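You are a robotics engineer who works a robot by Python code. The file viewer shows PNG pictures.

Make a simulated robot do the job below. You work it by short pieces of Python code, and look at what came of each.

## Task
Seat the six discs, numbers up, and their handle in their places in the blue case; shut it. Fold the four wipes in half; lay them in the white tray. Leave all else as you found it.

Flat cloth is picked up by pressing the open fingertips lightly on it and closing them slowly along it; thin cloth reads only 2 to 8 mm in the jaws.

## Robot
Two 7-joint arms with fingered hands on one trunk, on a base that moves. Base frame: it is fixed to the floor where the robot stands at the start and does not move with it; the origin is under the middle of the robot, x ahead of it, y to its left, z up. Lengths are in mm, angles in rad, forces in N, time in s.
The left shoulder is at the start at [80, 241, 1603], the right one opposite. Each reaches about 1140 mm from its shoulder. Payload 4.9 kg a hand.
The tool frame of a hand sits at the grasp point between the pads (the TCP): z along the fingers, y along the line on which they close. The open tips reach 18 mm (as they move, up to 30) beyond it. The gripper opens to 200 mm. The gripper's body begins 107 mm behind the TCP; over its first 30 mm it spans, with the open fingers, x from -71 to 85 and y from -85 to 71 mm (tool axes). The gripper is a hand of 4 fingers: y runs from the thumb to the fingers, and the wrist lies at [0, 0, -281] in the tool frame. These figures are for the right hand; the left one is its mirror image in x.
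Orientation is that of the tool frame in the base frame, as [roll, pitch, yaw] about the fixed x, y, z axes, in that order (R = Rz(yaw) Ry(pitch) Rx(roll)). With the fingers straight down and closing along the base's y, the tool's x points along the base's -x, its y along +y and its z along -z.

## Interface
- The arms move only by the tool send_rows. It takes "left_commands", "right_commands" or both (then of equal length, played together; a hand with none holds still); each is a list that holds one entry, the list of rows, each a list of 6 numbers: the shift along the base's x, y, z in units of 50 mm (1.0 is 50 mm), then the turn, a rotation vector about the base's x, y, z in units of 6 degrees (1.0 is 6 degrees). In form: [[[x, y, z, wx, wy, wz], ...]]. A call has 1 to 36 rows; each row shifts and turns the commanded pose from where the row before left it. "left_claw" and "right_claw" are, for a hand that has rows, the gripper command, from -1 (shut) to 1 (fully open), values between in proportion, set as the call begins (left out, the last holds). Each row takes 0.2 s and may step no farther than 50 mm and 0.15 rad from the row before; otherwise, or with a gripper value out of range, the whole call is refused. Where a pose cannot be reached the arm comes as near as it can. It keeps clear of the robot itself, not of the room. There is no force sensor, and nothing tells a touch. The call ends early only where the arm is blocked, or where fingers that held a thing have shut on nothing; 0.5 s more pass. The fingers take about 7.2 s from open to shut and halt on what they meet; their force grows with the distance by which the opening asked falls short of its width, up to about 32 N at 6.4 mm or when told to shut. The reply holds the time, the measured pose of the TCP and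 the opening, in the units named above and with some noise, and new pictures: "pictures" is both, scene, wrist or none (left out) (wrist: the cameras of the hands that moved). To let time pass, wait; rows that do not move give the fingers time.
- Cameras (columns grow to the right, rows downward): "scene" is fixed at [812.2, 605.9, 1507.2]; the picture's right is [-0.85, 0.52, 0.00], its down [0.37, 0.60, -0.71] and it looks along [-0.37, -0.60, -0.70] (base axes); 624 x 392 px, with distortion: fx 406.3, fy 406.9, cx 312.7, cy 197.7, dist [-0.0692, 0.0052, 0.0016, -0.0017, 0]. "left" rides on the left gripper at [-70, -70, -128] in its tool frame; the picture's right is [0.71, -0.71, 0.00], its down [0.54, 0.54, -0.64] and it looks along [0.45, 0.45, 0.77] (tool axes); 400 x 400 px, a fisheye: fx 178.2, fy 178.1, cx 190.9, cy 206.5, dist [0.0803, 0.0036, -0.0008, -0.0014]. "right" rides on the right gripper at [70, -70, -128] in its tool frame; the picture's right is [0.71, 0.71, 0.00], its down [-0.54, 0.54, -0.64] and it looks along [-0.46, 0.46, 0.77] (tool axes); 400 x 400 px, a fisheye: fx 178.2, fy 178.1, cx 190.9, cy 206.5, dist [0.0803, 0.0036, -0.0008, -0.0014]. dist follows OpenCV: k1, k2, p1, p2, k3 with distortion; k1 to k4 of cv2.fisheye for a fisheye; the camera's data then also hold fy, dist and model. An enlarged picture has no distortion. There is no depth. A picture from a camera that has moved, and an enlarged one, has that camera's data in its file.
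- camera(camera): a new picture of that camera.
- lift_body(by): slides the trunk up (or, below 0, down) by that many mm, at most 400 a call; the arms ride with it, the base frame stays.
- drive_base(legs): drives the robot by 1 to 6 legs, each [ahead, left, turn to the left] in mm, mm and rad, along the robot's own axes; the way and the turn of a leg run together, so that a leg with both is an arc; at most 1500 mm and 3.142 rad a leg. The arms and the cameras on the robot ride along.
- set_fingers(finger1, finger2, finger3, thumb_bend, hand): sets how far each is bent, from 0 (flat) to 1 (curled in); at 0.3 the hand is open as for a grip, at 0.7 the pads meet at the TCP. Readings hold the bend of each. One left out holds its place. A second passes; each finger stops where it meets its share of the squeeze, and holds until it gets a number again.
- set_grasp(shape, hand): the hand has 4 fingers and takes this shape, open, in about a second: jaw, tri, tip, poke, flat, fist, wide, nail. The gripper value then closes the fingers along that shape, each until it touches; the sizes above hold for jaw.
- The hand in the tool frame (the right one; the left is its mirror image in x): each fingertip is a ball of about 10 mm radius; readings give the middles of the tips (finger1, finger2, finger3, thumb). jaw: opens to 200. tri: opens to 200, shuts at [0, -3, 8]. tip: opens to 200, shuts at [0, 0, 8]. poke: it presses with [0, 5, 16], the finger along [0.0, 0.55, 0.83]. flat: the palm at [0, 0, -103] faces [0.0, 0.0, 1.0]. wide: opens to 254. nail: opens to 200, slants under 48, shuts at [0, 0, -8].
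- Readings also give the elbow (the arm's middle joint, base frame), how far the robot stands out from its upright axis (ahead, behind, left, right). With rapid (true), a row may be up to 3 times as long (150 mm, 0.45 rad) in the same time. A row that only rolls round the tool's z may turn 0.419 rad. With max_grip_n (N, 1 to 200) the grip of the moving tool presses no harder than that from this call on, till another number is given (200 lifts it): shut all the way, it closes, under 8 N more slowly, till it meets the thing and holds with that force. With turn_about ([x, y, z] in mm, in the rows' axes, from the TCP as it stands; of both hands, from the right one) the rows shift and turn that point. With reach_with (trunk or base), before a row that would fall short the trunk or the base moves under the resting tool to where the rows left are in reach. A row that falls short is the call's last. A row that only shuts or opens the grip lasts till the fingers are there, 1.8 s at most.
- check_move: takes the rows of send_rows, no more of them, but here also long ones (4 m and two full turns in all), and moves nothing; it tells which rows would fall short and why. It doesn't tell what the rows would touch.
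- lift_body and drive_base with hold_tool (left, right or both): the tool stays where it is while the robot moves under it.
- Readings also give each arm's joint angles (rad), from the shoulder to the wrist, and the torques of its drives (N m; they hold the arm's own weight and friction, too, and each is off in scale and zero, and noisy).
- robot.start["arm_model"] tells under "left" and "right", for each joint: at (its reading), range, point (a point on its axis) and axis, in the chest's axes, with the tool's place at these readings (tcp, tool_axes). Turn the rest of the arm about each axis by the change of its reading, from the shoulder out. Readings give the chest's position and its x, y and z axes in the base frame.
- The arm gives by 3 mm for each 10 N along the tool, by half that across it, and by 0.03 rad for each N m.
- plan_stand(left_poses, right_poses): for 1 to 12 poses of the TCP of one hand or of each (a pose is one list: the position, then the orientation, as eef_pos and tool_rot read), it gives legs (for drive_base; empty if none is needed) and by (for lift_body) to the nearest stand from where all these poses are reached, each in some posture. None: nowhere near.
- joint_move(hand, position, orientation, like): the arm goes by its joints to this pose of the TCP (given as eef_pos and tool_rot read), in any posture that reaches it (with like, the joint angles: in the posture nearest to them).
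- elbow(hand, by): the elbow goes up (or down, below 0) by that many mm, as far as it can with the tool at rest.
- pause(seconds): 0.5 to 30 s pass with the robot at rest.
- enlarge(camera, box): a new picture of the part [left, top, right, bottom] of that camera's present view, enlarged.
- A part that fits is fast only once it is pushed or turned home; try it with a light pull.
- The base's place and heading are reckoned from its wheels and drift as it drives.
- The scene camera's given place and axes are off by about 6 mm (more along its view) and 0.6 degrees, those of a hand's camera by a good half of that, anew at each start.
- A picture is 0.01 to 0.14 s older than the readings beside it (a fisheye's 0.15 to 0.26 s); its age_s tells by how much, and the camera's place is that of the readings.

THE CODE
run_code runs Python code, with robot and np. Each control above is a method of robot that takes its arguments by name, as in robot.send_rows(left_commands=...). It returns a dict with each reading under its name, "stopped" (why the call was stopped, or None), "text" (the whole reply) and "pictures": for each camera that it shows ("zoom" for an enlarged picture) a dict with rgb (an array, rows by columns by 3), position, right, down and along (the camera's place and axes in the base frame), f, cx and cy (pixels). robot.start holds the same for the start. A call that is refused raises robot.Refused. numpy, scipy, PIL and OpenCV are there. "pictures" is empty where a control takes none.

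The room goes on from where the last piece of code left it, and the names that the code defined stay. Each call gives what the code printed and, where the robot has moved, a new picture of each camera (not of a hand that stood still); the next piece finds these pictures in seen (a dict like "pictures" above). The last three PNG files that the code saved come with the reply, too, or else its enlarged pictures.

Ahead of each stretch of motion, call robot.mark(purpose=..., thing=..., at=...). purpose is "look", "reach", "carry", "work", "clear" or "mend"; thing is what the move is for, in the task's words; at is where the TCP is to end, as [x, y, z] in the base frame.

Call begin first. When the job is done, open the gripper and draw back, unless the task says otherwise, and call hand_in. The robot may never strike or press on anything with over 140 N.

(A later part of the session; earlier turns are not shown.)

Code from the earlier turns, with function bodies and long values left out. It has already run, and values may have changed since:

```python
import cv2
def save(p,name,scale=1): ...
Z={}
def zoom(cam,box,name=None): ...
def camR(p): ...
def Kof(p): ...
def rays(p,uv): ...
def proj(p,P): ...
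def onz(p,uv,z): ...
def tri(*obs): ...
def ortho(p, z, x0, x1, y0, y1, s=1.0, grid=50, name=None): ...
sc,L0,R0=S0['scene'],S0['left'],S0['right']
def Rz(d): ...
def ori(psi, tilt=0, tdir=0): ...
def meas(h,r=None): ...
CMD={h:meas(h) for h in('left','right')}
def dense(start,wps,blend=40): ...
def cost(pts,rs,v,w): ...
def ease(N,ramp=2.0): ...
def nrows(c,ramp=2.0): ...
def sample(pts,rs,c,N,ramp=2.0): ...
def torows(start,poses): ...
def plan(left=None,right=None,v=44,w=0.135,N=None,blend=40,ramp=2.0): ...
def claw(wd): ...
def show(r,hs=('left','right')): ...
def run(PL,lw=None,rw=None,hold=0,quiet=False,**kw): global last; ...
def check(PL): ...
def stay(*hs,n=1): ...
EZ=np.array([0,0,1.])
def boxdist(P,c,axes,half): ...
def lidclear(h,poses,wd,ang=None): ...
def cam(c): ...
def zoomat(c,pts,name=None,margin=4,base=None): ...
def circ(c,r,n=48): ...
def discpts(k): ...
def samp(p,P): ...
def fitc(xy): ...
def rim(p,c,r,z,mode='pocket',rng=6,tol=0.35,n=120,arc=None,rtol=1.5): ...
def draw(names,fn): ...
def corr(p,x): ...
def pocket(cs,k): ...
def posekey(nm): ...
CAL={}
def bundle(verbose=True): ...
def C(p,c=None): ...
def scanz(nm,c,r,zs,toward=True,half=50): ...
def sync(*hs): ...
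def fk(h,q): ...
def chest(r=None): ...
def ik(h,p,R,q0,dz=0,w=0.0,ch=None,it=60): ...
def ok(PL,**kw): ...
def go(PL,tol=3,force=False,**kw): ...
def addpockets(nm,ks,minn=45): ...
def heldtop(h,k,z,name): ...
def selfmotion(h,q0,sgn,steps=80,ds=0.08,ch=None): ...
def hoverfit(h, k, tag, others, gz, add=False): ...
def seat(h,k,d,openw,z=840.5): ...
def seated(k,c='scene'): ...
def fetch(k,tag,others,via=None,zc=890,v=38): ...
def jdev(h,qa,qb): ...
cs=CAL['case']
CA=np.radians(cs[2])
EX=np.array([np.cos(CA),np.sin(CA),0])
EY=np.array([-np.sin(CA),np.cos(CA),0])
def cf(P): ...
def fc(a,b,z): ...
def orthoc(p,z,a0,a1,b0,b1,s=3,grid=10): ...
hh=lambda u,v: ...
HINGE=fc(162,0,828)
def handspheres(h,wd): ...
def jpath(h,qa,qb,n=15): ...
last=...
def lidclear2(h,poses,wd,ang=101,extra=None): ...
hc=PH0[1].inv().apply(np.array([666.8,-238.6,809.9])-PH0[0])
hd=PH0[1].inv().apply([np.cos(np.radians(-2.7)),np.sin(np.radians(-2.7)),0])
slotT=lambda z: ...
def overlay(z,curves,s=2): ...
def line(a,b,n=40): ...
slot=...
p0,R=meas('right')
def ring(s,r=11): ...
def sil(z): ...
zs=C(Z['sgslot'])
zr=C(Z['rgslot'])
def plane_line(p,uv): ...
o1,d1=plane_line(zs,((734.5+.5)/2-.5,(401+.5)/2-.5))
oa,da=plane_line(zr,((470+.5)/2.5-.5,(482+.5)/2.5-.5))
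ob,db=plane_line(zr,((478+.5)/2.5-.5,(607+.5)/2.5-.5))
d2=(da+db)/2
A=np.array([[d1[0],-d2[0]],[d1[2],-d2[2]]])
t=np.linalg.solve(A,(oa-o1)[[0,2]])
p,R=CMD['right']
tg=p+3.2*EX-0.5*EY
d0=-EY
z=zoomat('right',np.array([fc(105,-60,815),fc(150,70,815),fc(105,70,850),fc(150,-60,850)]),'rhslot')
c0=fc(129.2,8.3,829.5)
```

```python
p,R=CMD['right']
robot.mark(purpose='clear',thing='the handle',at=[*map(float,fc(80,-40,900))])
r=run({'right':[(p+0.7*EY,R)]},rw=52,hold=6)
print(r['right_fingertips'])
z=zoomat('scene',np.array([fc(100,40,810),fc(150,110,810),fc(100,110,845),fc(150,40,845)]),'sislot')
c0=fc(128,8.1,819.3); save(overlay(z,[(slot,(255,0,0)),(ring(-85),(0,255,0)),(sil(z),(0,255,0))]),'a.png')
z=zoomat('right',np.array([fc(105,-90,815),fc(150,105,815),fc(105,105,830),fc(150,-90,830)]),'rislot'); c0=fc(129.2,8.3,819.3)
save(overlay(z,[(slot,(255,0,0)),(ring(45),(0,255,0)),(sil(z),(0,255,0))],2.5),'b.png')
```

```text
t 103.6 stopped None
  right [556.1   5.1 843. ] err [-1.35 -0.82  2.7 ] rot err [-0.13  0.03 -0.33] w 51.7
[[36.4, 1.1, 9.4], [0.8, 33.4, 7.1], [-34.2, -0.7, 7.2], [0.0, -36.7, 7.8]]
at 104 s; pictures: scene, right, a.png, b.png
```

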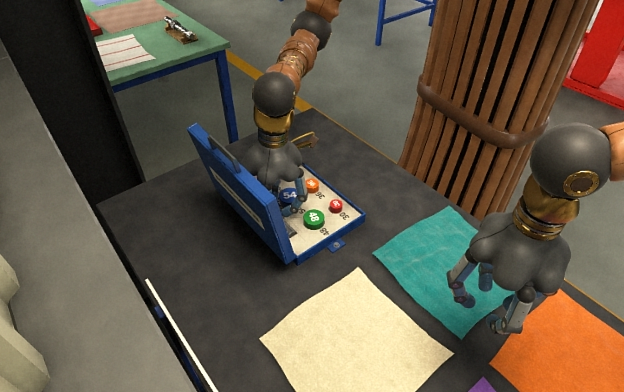

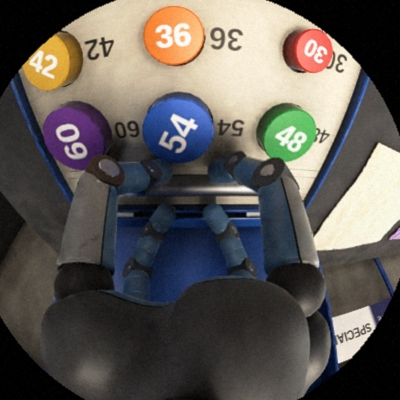

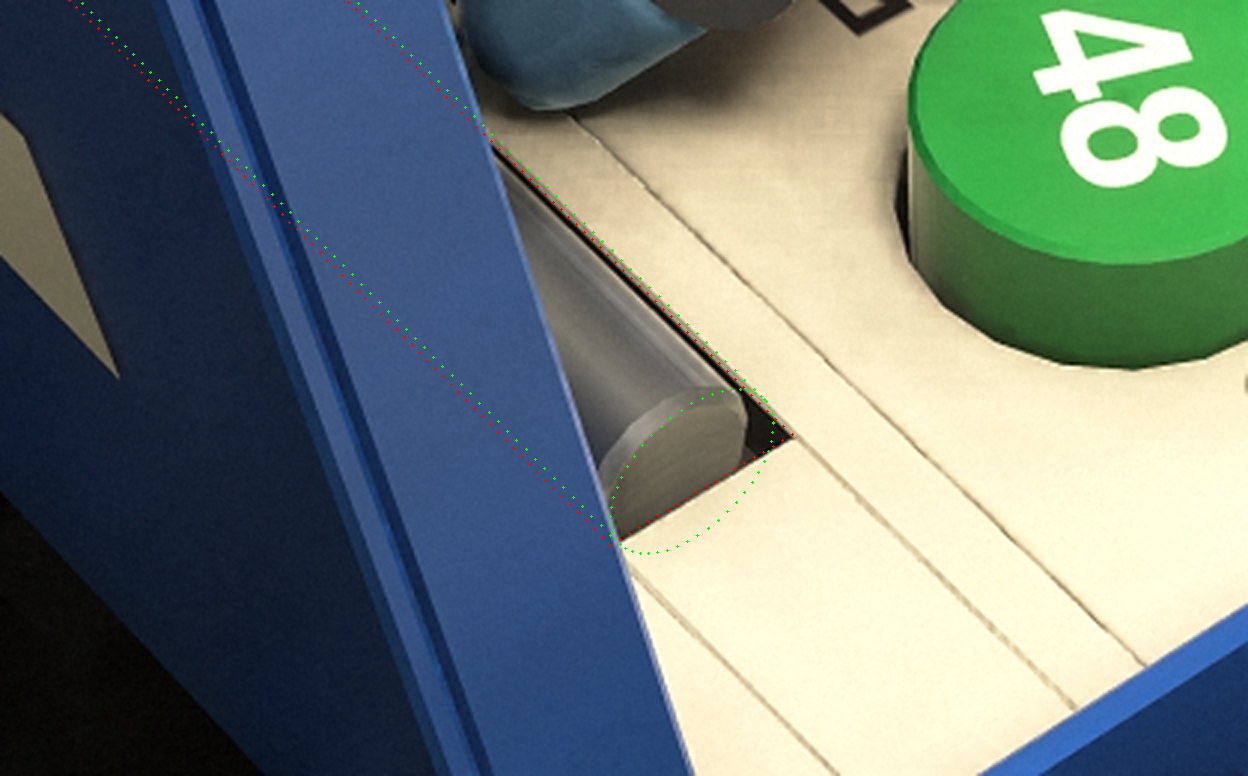

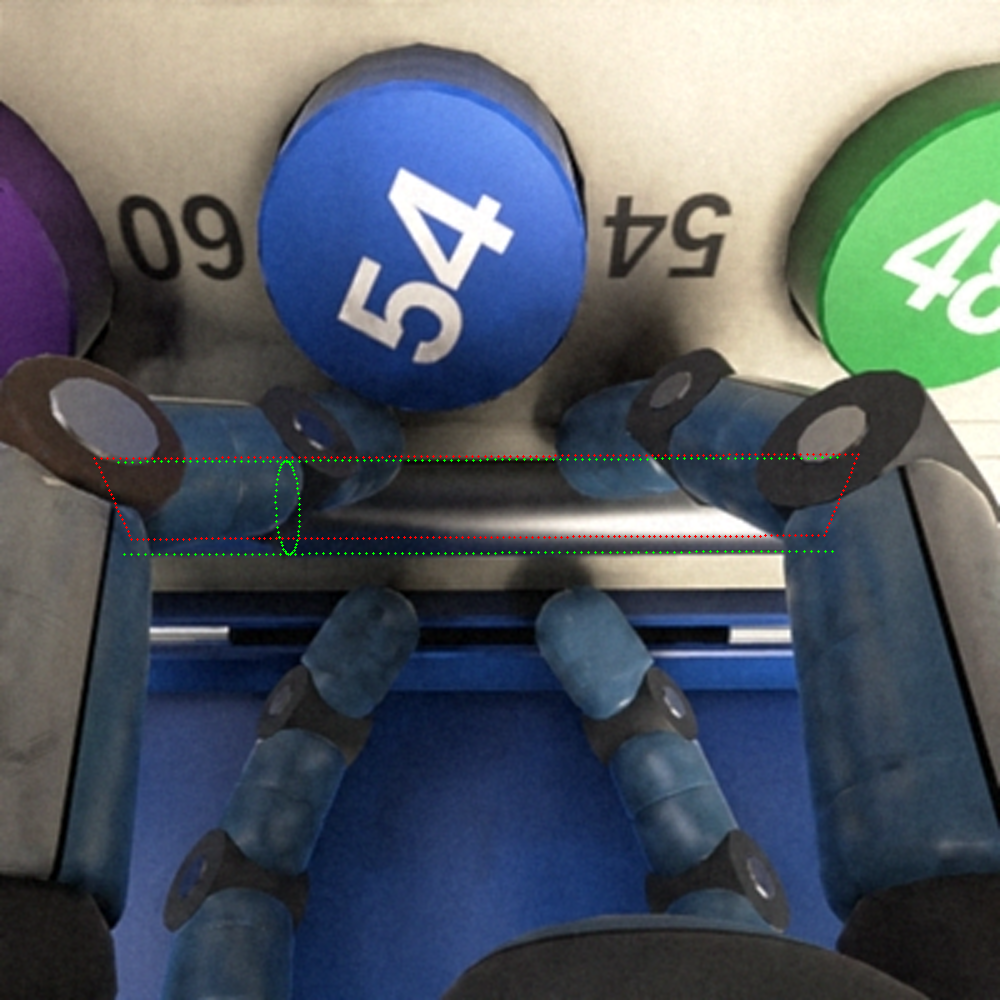

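```python
def lidax(th):
    a=np.radians(th); return -EX*np.cos(a)+EZ*np.sin(a), EX*np.sin(a)+EZ*np.cos(a)
def lidpose(th,phi,ru,D=66,nu=35.5,b=0):
    u,n=lidax(th); f=np.radians(phi)
    up=HINGE+EY*b+u*ru+n*nu; lo=up+u*D*np.sin(f)-n*D*np.cos(f); mid=(up+lo)/2
    R=ori(cs[2]-45,90-th-phi,cs[2]); return mid-R.apply([0,0,8]),R
sync('right'); p,R=CMD['right']
top=lidpose(101,-4,275,nu=45)
PLa=plan(right=[(p+[-2,0,22],R,12),(fc(115,5,960),ori(cs[2]-45,3,cs[2]),60),(fc(150,0,1125),ori(cs[2]-45,-2,cs[2]),60),top],v=44)
print(lidclear2('right',PLa['right'],52),lidclear2('right',PLa['right'],73)); print(ok(PLa))
ths=np.linspace(101,0,18); arc=[lidpose(t,np.interp(t,[0,60,101],[50,20,-4]),185) for t in ths]
print(robot.check_move(right_commands=[torows(CMD['right'],PLa['right'][1::2]+[top]+arc)])['text'])
print(arc[-1][0],arc[-1][0]-arc[-1][1].apply([0,0,281]))
```

```text
[10 21 29 18 22 29 36 33 31 29] [ 8 17 27 14 18 24 30 32 33 33]
True
every row is in reach
right fingertips at the last pose, as now bent (base frame): [[362.0, -2.0, 823.0], [397.0, 0.0, 855.0], [404.0, -48.0, 855.0], [367.0, -54.0, 823.0]]
[376.62 -26.83 848.42] [ 197.59  -50.77 1063.67]
at 104 s; pictures: scene
```

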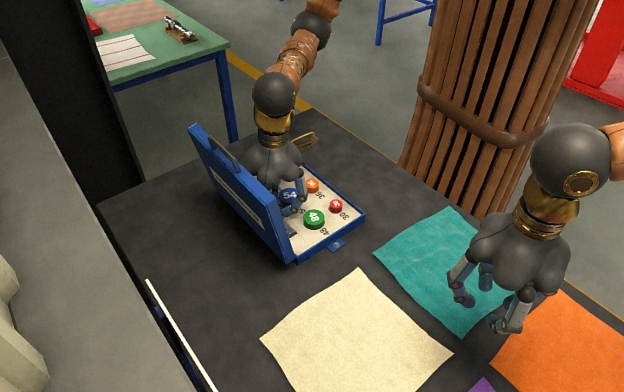

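```python
robot.mark(purpose='reach',thing="the case's lid",at=[*map(float,lidpose(101,-4,185,nu=45)[0])])
r=go(PLa,rw=73); print(r['right_joint angles'],r['right_elbow'])
z=zoomat('right',np.array([fc(-40,-150,815),fc(160,150,815),fc(-40,150,830),fc(160,-150,830)]),'rjcase'); save(z,'a.png',2)
def lp(th,r,n,b): u,nn=lidax(th); return HINGE+u*r+nn*n+EY*b
cur=[(line(lp(101,202,0,-151),lp(101,202,0,151),150),(255,0,0)),(line(lp(101,202,24,-151),lp(101,202,24,151),150),(255,0,0)),(line(lp(101,230,12,-45),lp(101,230,12,45)),(0,255,0)),(line(lp(101,202,12,-45),lp(101,230,12,-45),12),(0,255,0)),(line(lp(101,202,12,45),lp(101,230,12,45),12),(0,255,0))]
z=zoomat('right',np.array([lp(101,190,-10,-70),lp(101,245,30,70),lp(101,190,-10,70),lp(101,245,30,-70)]),'rjbar'); save(overlay(z,cur),'b.png')
z=zoomat('scene',np.array([lp(101,190,-10,-70),lp(101,300,60,70),lp(101,190,-10,70),lp(101,300,60,-70)]),'sjbar'); save(overlay(z,cur),'c.png')
```

```text
t 106.1 stopped None
  right [ 655.6   10.2 1098.9] err [ 1.16 -0.11 -2.42] rot err [-0.1   0.06  0.28] w 72.2
[0.361, 1.236, -1.44, 1.583, 1.34, -1.758, 0.271] [491.0, -352.0, 1342.0]
at 106 s; pictures: scene, right, a.png, b.png, c.png
```

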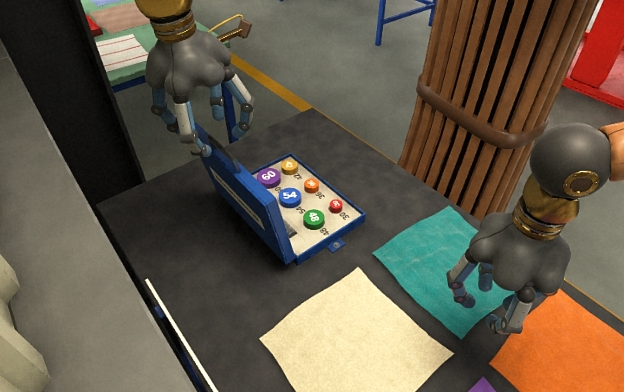

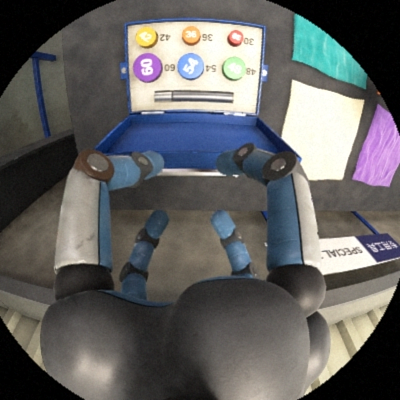

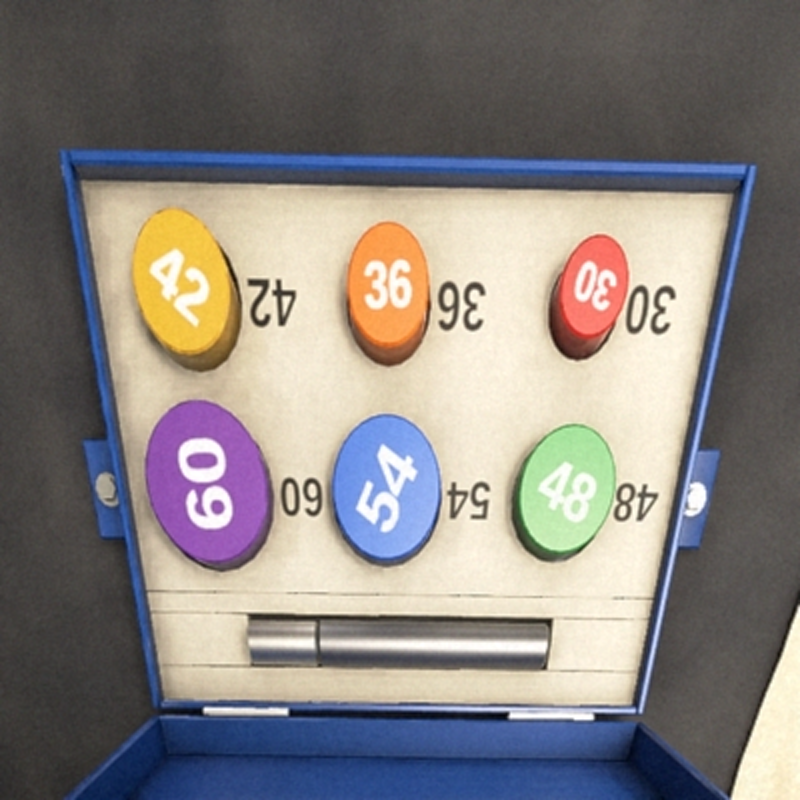

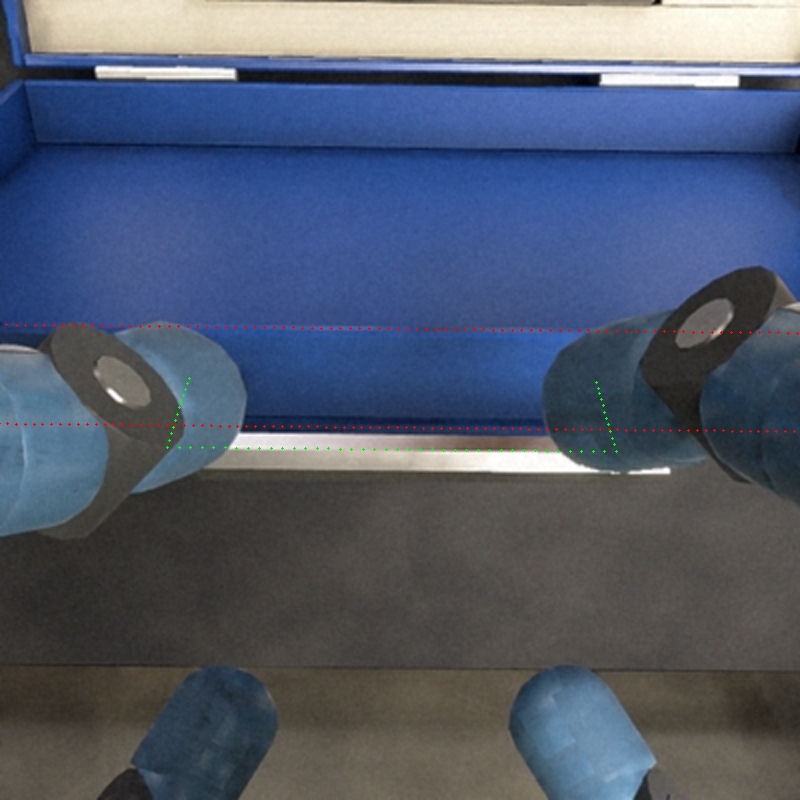

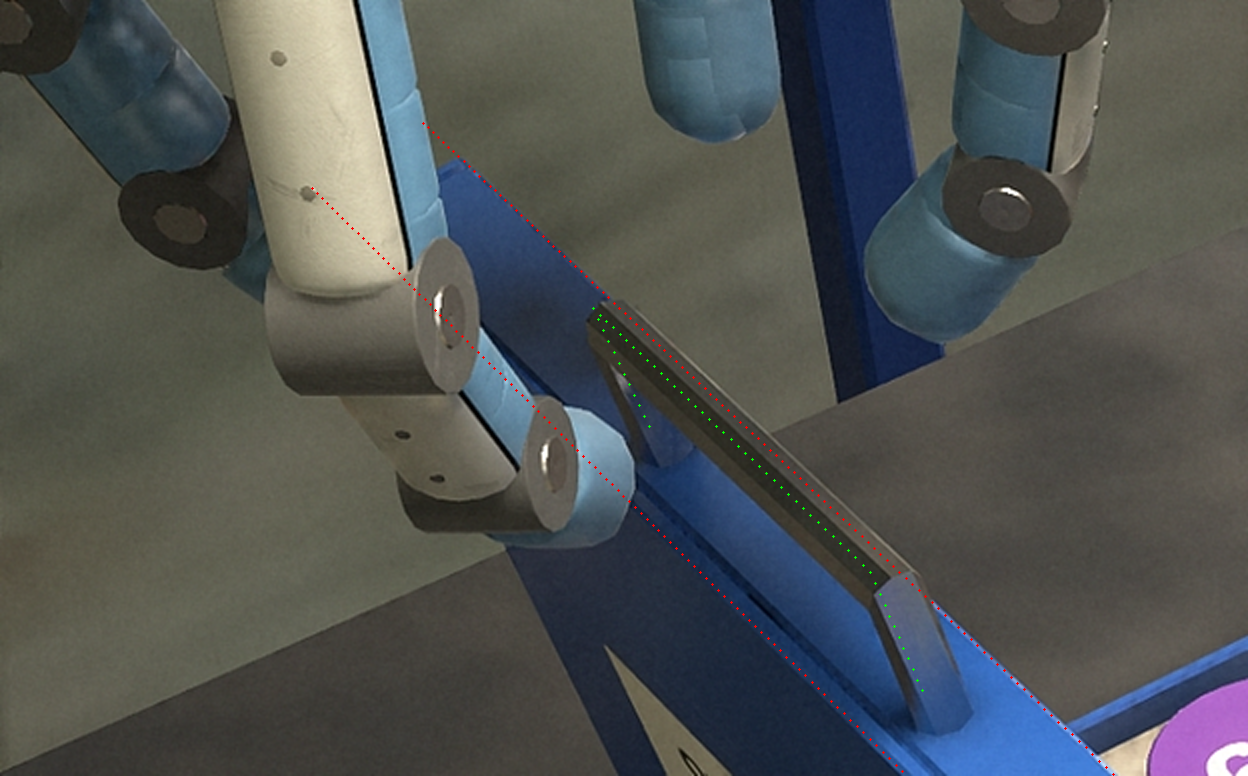

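```python
sync('right')
phi=lambda t:np.interp(t,[0,60,101],[50,20,-4])
w0=lidpose(101,-4,188,nu=45,b=7)
wps=[(w0[0],w0[1],10)]+[(*lidpose(t,phi(t),186,b=7),10) for t in np.linspace(98,66,5)]
PL=plan(right=wps,v=22,w=0.09); print(len(PL['right']))
robot.mark(purpose='work',thing="the case's lid",at=[*map(float,lidpose(0,50,186,b=7)[0])])
r=go(PL,tol=6); print(r['right_joint angles'],r['right_elbow'],r['right_fingertips'])
def lidcurves(th): return [(line(lp(th,202,0,-135),lp(th,202,0,151),100),(255,0,0)),(line(lp(th,202,24,-135),lp(th,202,24,151),100),(255,0,0)),(line(lp(th,0,24,151),lp(th,202,24,151),80),(255,0,0)),(line(lp(th,0,0,151),lp(th,202,0,151),80),(255,0,0)),(line(lp(th,231,11,-38),lp(th,231,11,52)),(0,255,0))]
z=zoomat('scene',np.array([lp(66,0,0,160),lp(66,260,60,-100),lp(66,250,-50,160),lp(66,100,60,160)]),'sk'); save(overlay(z,lidcurves(66)),'c.png')
```

```text
12
t 109.0 stopped None
  right [ 513.3   -1.1 1015.6] err [ 0.39  0.45 -0.38] rot err [-0.05 -0.21 -0.38] w 72.2
[0.579, 1.063, -1.731, 2.122, 0.92, -1.686, 0.62] [427.0, -419.0, 1259.0] [[45.8, 0.1, 8.0], [-0.1, 46.1, 8.4], [-45.2, -1.2, 8.3], [0.1, -45.6, 7.2]]
at 109 s; pictures: scene, right, c.png
```

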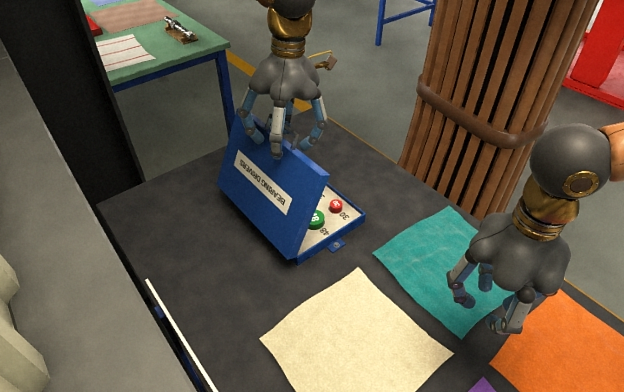

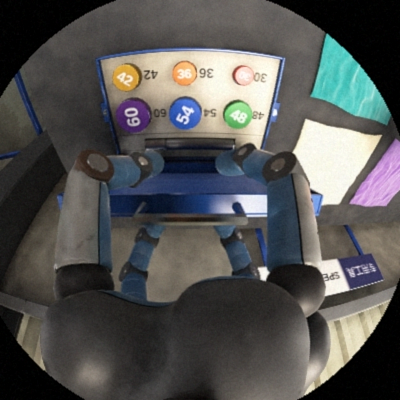

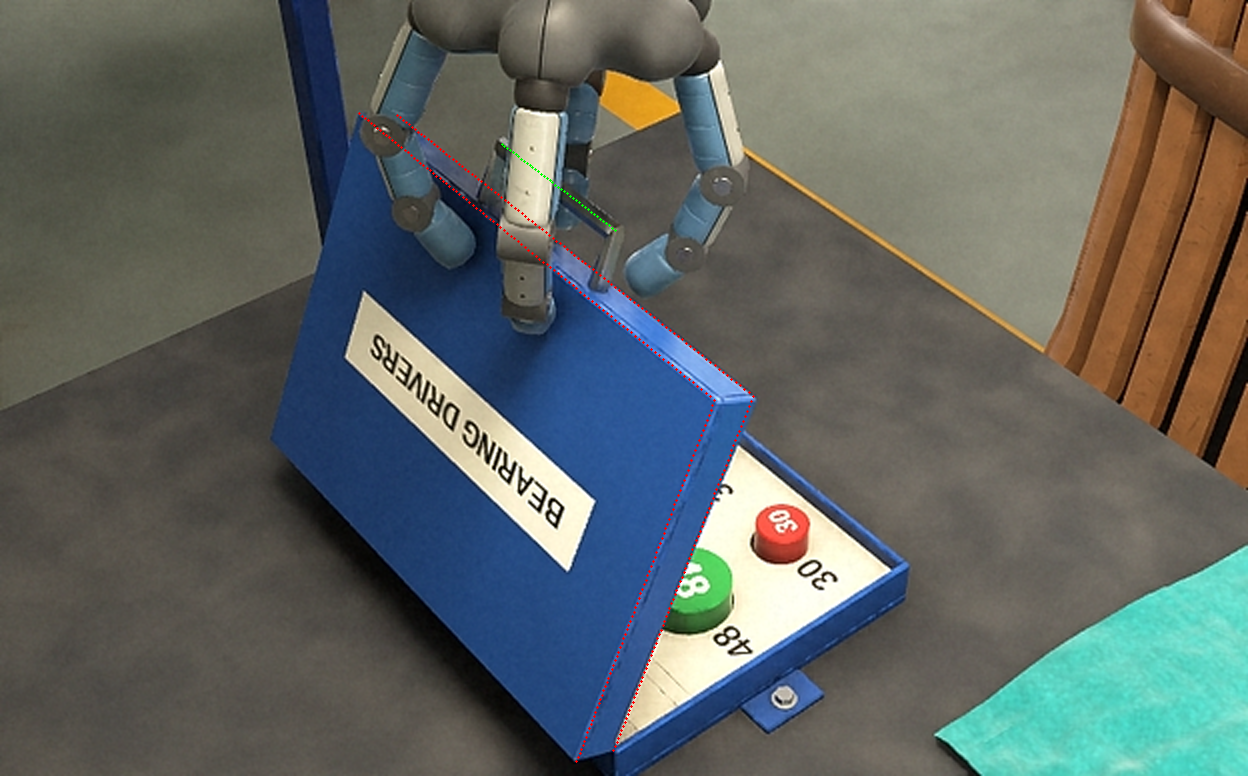

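```python
wps=[(*lidpose(t,phi(t),186,b=7),10) for t in np.linspace(58,-0.4,9)]
PL=plan(right=wps,v=22,w=0.09,ramp=3); print(len(PL['right']))
r=go(PL,tol=10); print(r['right_joint angles'],r['right_elbow'],r['right_fingertips'],r['right_joint torques'])
z=zoomat('scene',np.array([fc(-60,170,800),fc(170,170,800),fc(-60,60,870),fc(170,100,870)]),'sl'); save(z,'c.png',2)
```

```text
14
t 112.3 stopped None
  right [373.8 -20.  850.4] err [-0.76  0.04  3.5 ] rot err [ 0.14 -0.71 -0.29] w 73.7
[0.627, 0.874, -2.562, 2.166, -0.234, -1.656, 1.155] [353.0, -411.0, 1170.0] [[46.2, -0.3, 8.8], [-3.1, 47.1, 7.4], [-48.5, 2.3, 8.8], [-0.4, -46.5, 7.8]] [-0.26, 14.38, 2.2, 4.79, 0.63, 0.74, 0.45]
at 112 s; pictures: scene, right, c.png
```

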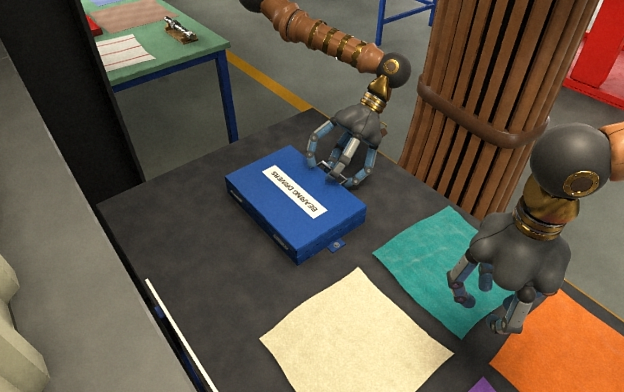

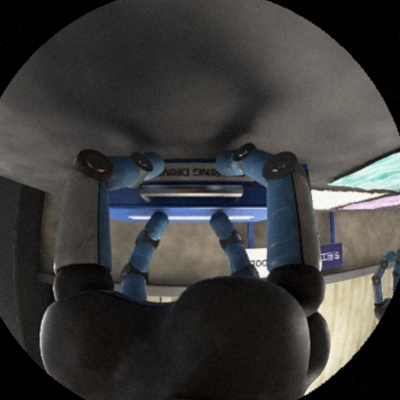

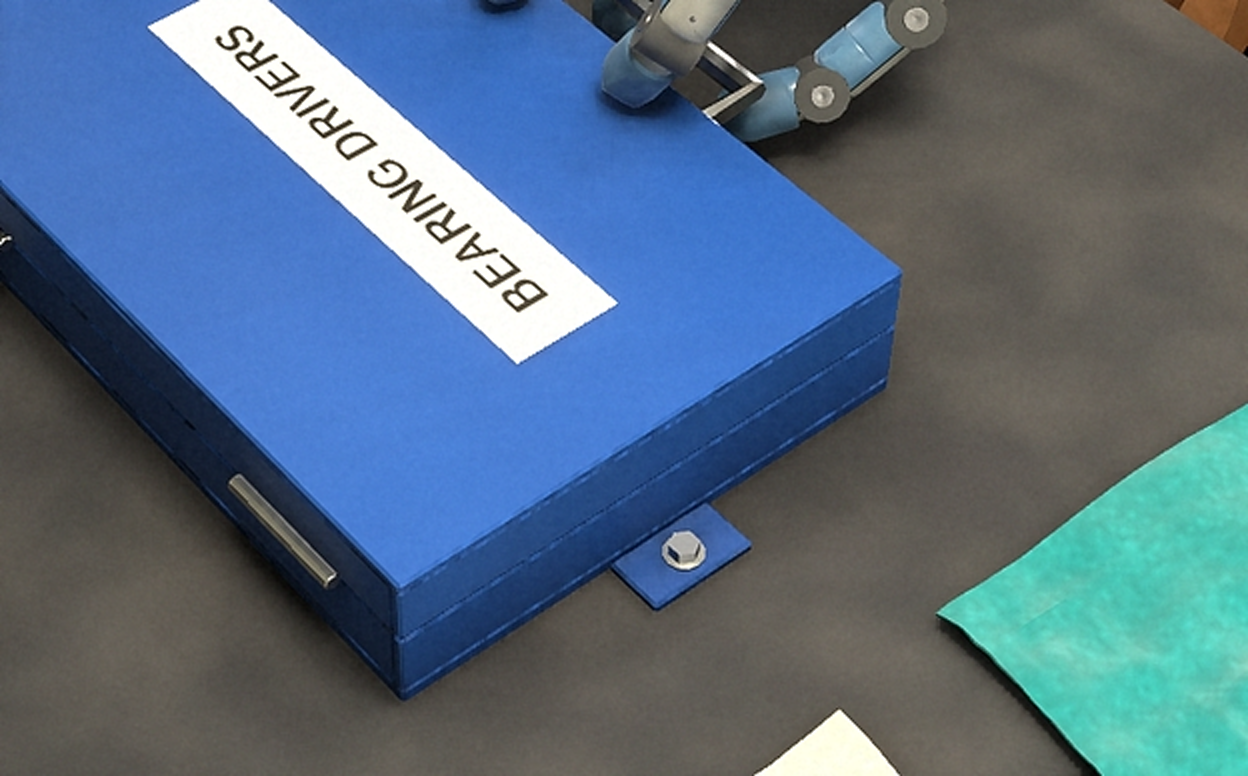

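```python
z=zoomat('right',np.array([fc(-40,-40,805),fc(-40,55,805),fc(-40,-40,856),fc(-40,55,856)])); save(z,'c.png',1.5)
FL=cam('left'); FL['cam']='left'; FS=cam('scene'); FS['cam']='scene'; Z['lm']=FL; Z['sm']=FS
TZ=798.8
save(ortho(C(FL),TZ+2,0,850,100,1400,s=1,grid=100),'a.png')
save(ortho(C(FS),TZ+2,0,850,100,800,s=1,grid=100),'b.png')
```

```text
at 112 s; pictures: c.png, a.png, b.png
```

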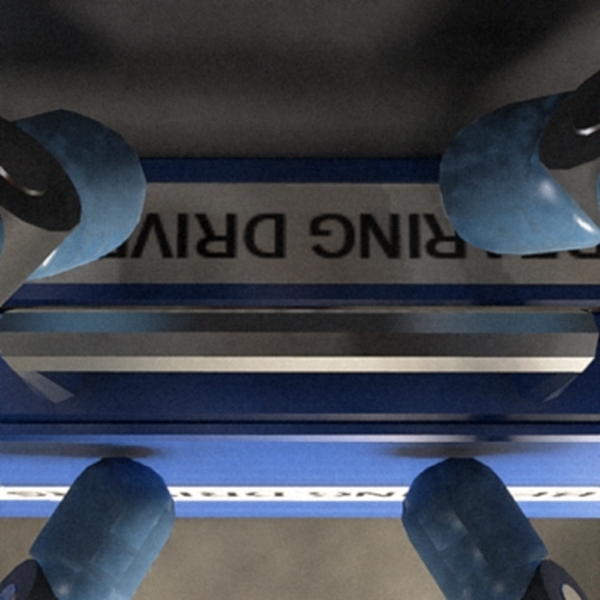

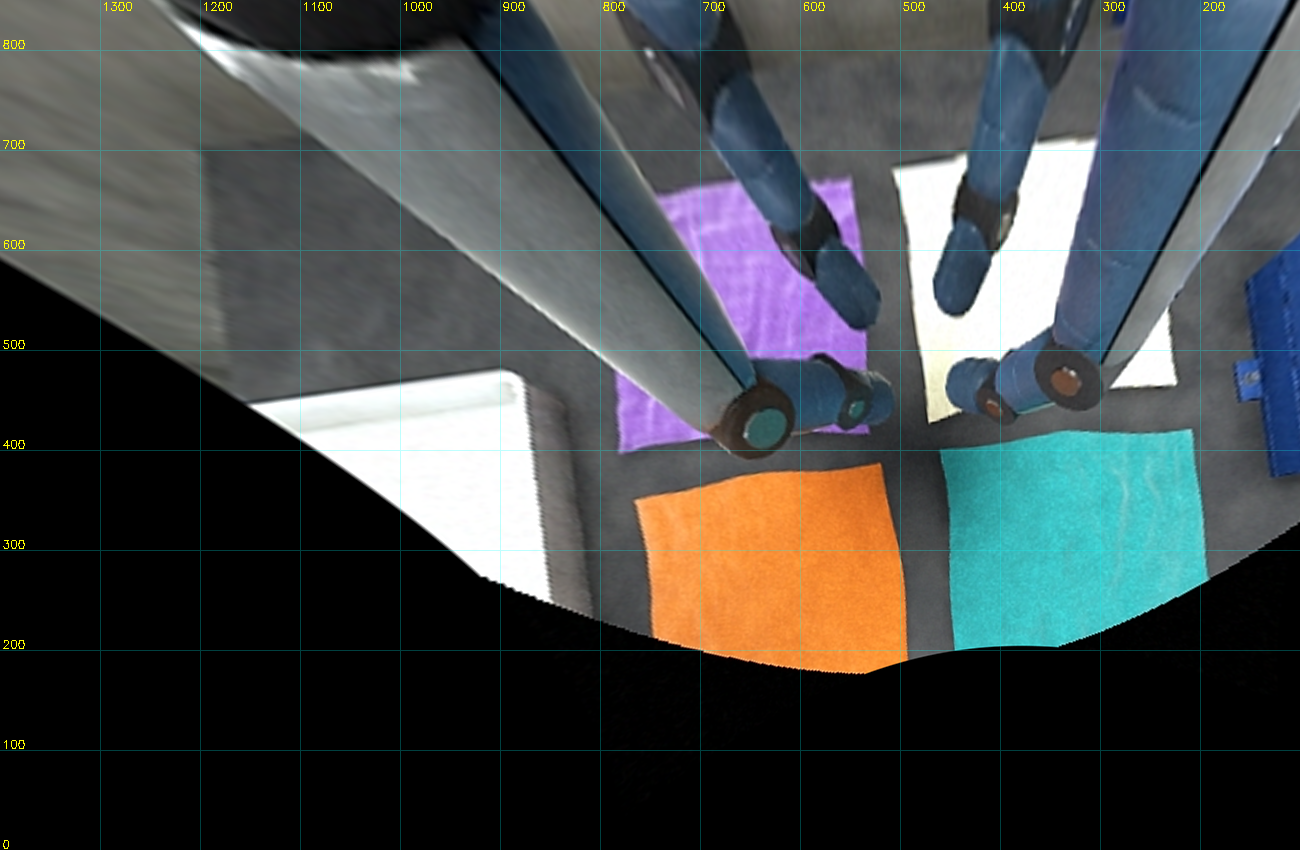

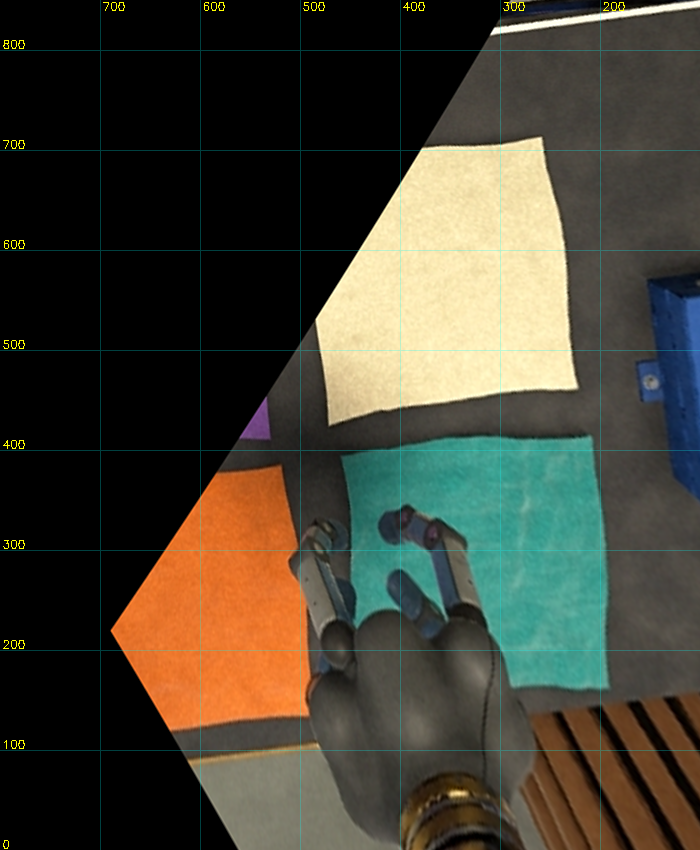

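```python
sync('right'); p,R=CMD['right']
PL=plan(right=[(p-EX*22+EZ*8,ori(cs[2]-45,37,cs[2]),10),(p-EX*42+EZ*45,ori(cs[2]-45,24,cs[2]),30),((365,-125,950),ori(-45))],v=30,w=0.12)
for q,Q in PL['right'][:6]:
    T=cf(Q.apply(np.array(last['right_fingertips']))+q); print(np.round(np.hypot(T[:,0]+69,T[:,2]-839)),np.round(T[:,2]))
robot.mark(purpose='clear',thing="the case's lid",at=[365,-125,950])
r=go(PL,rw=52); print(r['right_joint angles'],r['right_elbow'])
z=zoomat('scene',np.array([fc(-60,170,800),fc(170,170,800),fc(-80,-140,870),fc(170,-140,870)])); save(z,'c.png',1.5)
def standchest(a,b,dz=0):
    Rb=Rz(cs[2]).as_matrix(); return fc(a,b,1483+dz)+Rb@[4,2,0],Rb
OLc,ORc=ori(cs[2]-135),ori(cs[2]-45)
for nm,a,b,z in(('teal',-98,361,820),('cream',190,363,820),('orange',-94,666,820),('purple',195,665,820),('trayN',-170,1000,950),('trayF',140,1000,950),('trayF',15,1000,830)):
    for h,s,Oo,q0 in(('left',1,OLc,[1.,.9,-2,1.9,.6,-1.4,.5]),('right',-1,ORc,[1.,.9,-2,1.9,.6,-1.4,.3])):
        q,e,m,el=ik(h,fc(a,b+s*112,z),Oo,q0,w=.5,ch=standchest(-445,680)); print(nm,h,q,'err %.1f m %.2f'%(e,m))
```

```text
[20. 49. 49. 20.] [826. 871. 870. 827.]
[32. 45. 45. 33.] [837. 878. 877. 838.]
[48. 55. 54. 48.] [857. 892. 891. 858.]
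[66. 70. 69. 66.] [879. 908. 907. 880.]
[73. 76. 75. 76.] [892. 914. 913. 893.]
[83. 87. 84. 86.] [908. 923. 922. 909.]
t 115.3 stopped None
  right [ 366.2 -125.1  945.5] err [ 1.2 -0.1 -4.5] rot err [0.34 0.63 0.1 ] w 50.9
time_s: 115.3
left_eef_pos: [400.3, 470.0, 959.8]
left_tool_rot: [3.14, -0.004, 0.922]
left_grip_width: 44.1
left_shape: jaw
left_bend: [0.61, 0.61, 0.61, 0.61]
left_fingertips: [[-30.9, -0.1, 7.8], [0.5, 30.8, 7.9], [31.0, -0.5, 7.4], [0.4, -31.0, 7.9]]
left_joint angles: [1.628, 1.477, -2.161, 2.22, 1.105, -1.173, 0.066]
left_joint torques: [0.21, 31.98, 10.47, 5.4, 0.06, 0.02, 0.05]
left_elbow: [89.0, 685.0, 1418.0]
right_eef_pos: [366.2, -125.1, 945.5]
right_tool_rot: [-3.138, -0.012, 2.358]
right_grip_width: 50.9
right_shape: jaw
right_bend: [0.6, 0.6, 0.6, 0.6]
right_fingertips: [[35.8, 0.6, 7.8], [-0.2, 35.0, 7.9], [-35.2, -0.3, 8.2], [-0.2, -34.9, 8.3]]
right_joint angles: [0.953, 1.115, -2.155, 2.374, 0.857, -1.536, 0.784]
right_joint torques: [0.81, 21.6, 7.91, 6.31, 0.38, 0.19, 0.35]
right_elbow: [335.0, -540.0, 1266.0]
right joints allow a turn about the tool's z of: [2.793, -4.363]
trunk travel left (down, up): [-501.0, 339.0]
robot x, y, heading: [0.9, 0.2, 0.001]
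stands out: [470.0, 300.0, 770.0, 610.0]
chest position: [3.9, 1.7, 1482.9]
chest axes: [[1.0, 0.0, -0.0026], [0.0, 1.0, -0.0011], [0.0026, 0.0011, 1.0]]
Traceback (most recent call last):
  File "code59", line 7, in <module>
    r=go(PL,rw=52); print(r['right_joint angles'],r['right_elbow'])
  File "code19", line 15, in go
    print(r['text']); sync(*PL.keys()); raise RuntimeError('ended short: '+h)
                                        ^^^^^^^^^^^^^^^^^^^^^^^^^^^^^^^^^^^^^
RuntimeError: ended short: right
at 115 s; pictures: scene, right
```

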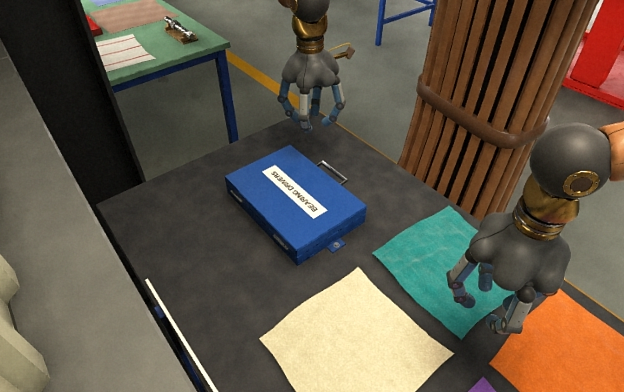

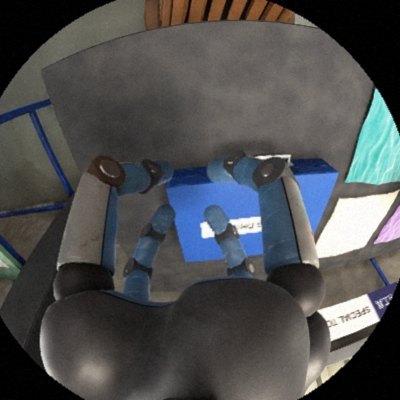

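```python
z=zoomat('scene',np.array([fc(-60,170,800),fc(60,170,800),fc(-70,60,860),fc(60,120,860)])); save(z,'c.png',1.5)
def standchest(a,b,dz=0):
    Rb=Rz(cs[2]).as_matrix(); return fc(a,b,1483+dz)+Rb@[4,2,0],Rb
OLc,ORc=ori(cs[2]-135),ori(cs[2]-45)
for nm,a,b,z in(('teal',-98,361,820),('cream',190,363,820),('orange',-94,666,820),('purple',195,665,820),('trayN',-170,1000,950),('trayF',140,1000,950),('trayF',15,1000,830)):
    for h,s,Oo,q0 in(('left',1,OLc,[1.,.9,-2,1.9,.6,-1.4,.5]),('right',-1,ORc,[1.,.9,-2,1.9,.6,-1.4,.3])):
        q,e,m,el=ik(h,fc(a,b+s*112,z),Oo,q0,w=.5,ch=standchest(-445,680)); print(nm,h,q,'err %.1f m %.2f'%(e,m))
P=lambda a,b,z,Oo:[*map(float,fc(a,b,z)),*map(float,Oo.as_euler('xyz'))]
pts=[(-98,361,820),(190,363,820),(-94,666,820),(195,665,820),(-170,1000,950),(140,1000,950),(15,1000,830)]
r=robot.plan_stand(left_poses=[P(a,b+112,z,OLc) for a,b,z in pts],right_poses=[P(a,b-112,z,ORc) for a,b,z in pts]); print(r['text'])
```

```text
teal left [-0.    0.8  -1.76  1.64  0.78 -1.48  0.97] err 0.0 m 0.52
teal right [ 1.58  1.32 -2.45  2.09  0.82 -1.02  0.07] err 0.0 m 0.12
cream left [-0.19  0.95 -1.41  0.9   0.99 -1.31  0.33] err 0.0 m 0.70
cream right [ 1.16  0.99 -1.81  1.44  1.01 -1.3  -0.35] err 0.0 m 0.70
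orange left [ 0.93  0.94 -2.32  2.13  0.65 -1.41  0.74] err 0.0 m 0.25
orange right [ 1.02  0.96 -2.35  2.15  0.64 -1.4   0.69] err 0.0 m 0.21
purple left [ 0.61  0.92 -1.75  1.46  0.93 -1.37  0.2 ] err 0.0 m 0.64
purple right [ 0.68  0.91 -1.76  1.49  0.92 -1.38  0.15] err 0.0 m 0.63
trayN left [ 1.65  1.64 -2.47  2.44  0.84 -0.99  0.2 ] err 0.0 m 0.10
trayN right [-0.13  1.18 -1.89  1.95  1.09 -1.44  1.4 ] err 0.0 m 0.56
trayF left [ 1.27  1.28 -1.91  1.81  1.2  -1.33 -0.15] err 0.0 m 0.60
trayF right [-0.03  1.16 -1.64  1.35  1.19 -1.43  0.64] err 0.0 m 0.58
trayF left [ 1.47  1.19 -2.2   1.9   0.96 -1.17 -0.1 ] err 0.0 m 0.37
trayF right [-0.01  0.86 -1.65  1.46  0.87 -1.44  0.75] err 0.0 m 0.57
legs: [[75.0, 600.0, 0.0]]
by: 0.0
at 115 s; pictures: scene, c.png
```

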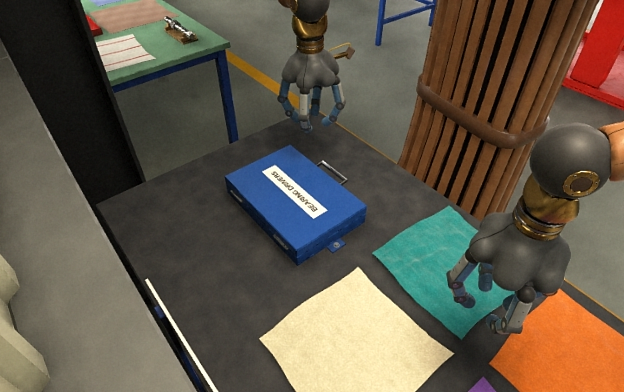

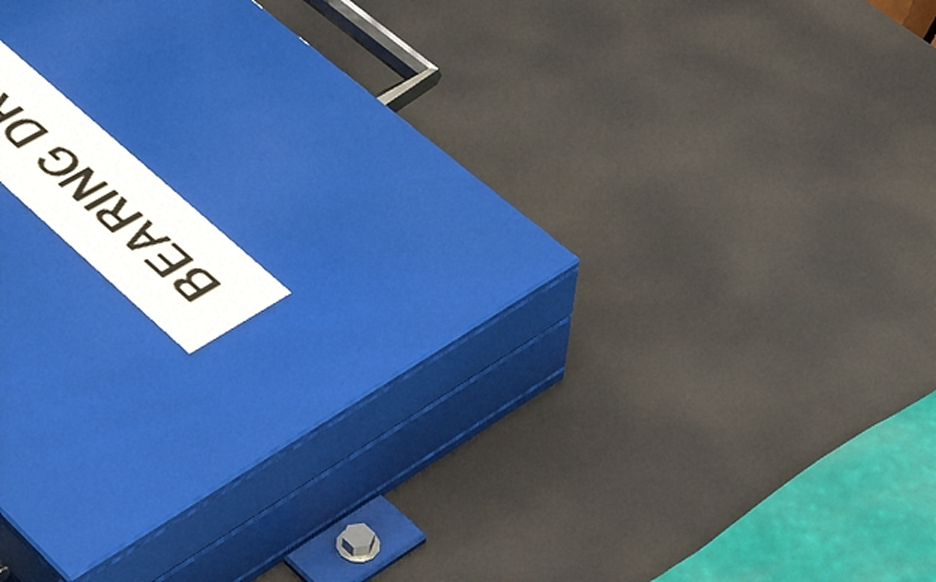

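```python
print('blue post ray',rays(L0,(224,300)),onz(L0,(224,310),0),onz(L0,(224,300),700))
x0,y0,h0=last['robot x, y, heading']; tgt=fc(-465,680,0)[:2]; th=CA-h0
dl=Rz(np.degrees(-h0-th/2)).apply([*(tgt-[x0,y0]),0])[:2]/np.sinc(th/2/np.pi); print(tgt,dl,th)
robot.mark(purpose='reach',thing='the wipes',at=[*map(float,fc(-94,666,880))])
last=robot.drive_base(legs=[[float(dl[0]),float(dl[1]),float(th)]]); print(last['text']); sync()
```

```text
blue post ray [[-0.78  0.53 -0.34]] [-2339.69  2191.38     0.  ] [-286.14  757.58  700.  ]
[-121.44  592.63] [-82.49 599.72] 0.13190597753864852
time_s: 119.6
left_eef_pos: [198.6, 1116.0, 959.4]
left_tool_rot: [3.14, -0.002, 1.073]
left_grip_width: 44.1
left_shape: jaw
left_bend: [0.61, 0.61, 0.61, 0.61]
left_fingertips: [[-30.9, -0.1, 7.8], [0.5, 30.8, 7.9], [31.0, -0.5, 7.4], [0.4, -31.0, 7.9]]
left_joint angles: [1.628, 1.477, -2.161, 2.218, 1.105, -1.173, 0.066]
left_joint torques: [-0.78, 32.3, 10.32, 5.5, 0.03, -0.04, 0.05]
left_elbow: [-141.0, 1281.0, 1418.0]
right_eef_pos: [254.9, 522.3, 945.5]
right_tool_rot: [-3.138, -0.012, 2.51]
right_grip_width: 50.9
right_shape: jaw
right_bend: [0.6, 0.6, 0.6, 0.6]
right_fingertips: [[35.8, 0.6, 7.8], [-0.2, 35.0, 7.9], [-35.2, -0.3, 8.2], [-0.2, -34.9, 8.3]]
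right_joint angles: [0.953, 1.115, -2.155, 2.374, 0.857, -1.536, 0.784]
right_joint torques: [1.91, 22.38, 7.02, 6.65, 0.34, 0.12, 0.41]
right_elbow: [287.0, 107.0, 1266.0]
trunk travel left (down, up): [-501.0, 339.0]
robot x, y, heading: [-123.1, 589.3, 0.151]
stands out: [470.0, 300.0, 770.0, 610.0]
chest position: [-122.4, 593.1, 1482.9]
chest axes: [[0.9885, 0.1512, -0.0026], [-0.1512, 0.9885, -0.0017], [0.0023, 0.002, 1.0]]
at 120 s; pictures: scene, right, left
```

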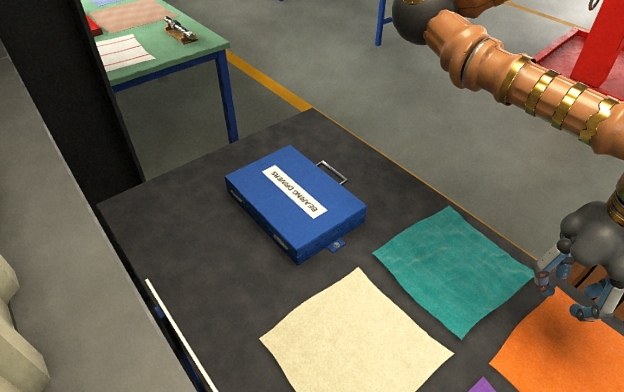

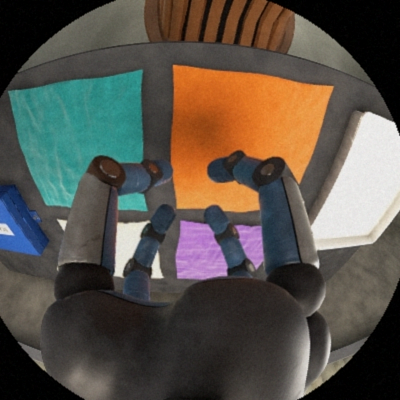

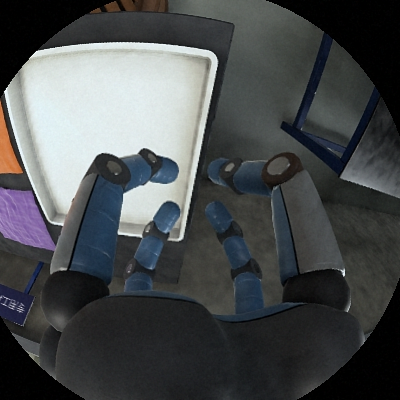

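```python
def full(c,name=None):
    F=cam(c); F['cam']=c
    if name: Z[name]=F
    return F
FR,FL,FS=full('right','rn'),full('left','ln'),full('scene','sn')
save(orthoc(C(FR),TZ+2,-280,360,200,1200,s=1.3,grid=50),'a.png')
save(np.hstack([orthoc(C(FL),TZ+3,-280,260,780,1220,s=1.5,grid=50),orthoc(C(FL),TZ+30,-280,260,780,1220,s=1.5,grid=50)]),'b.png')
save(orthoc(C(FS),TZ+2,-280,360,200,800,s=1.3,grid=50),'c.png')
```

```text
at 120 s; pictures: a.png, b.png, c.png
```

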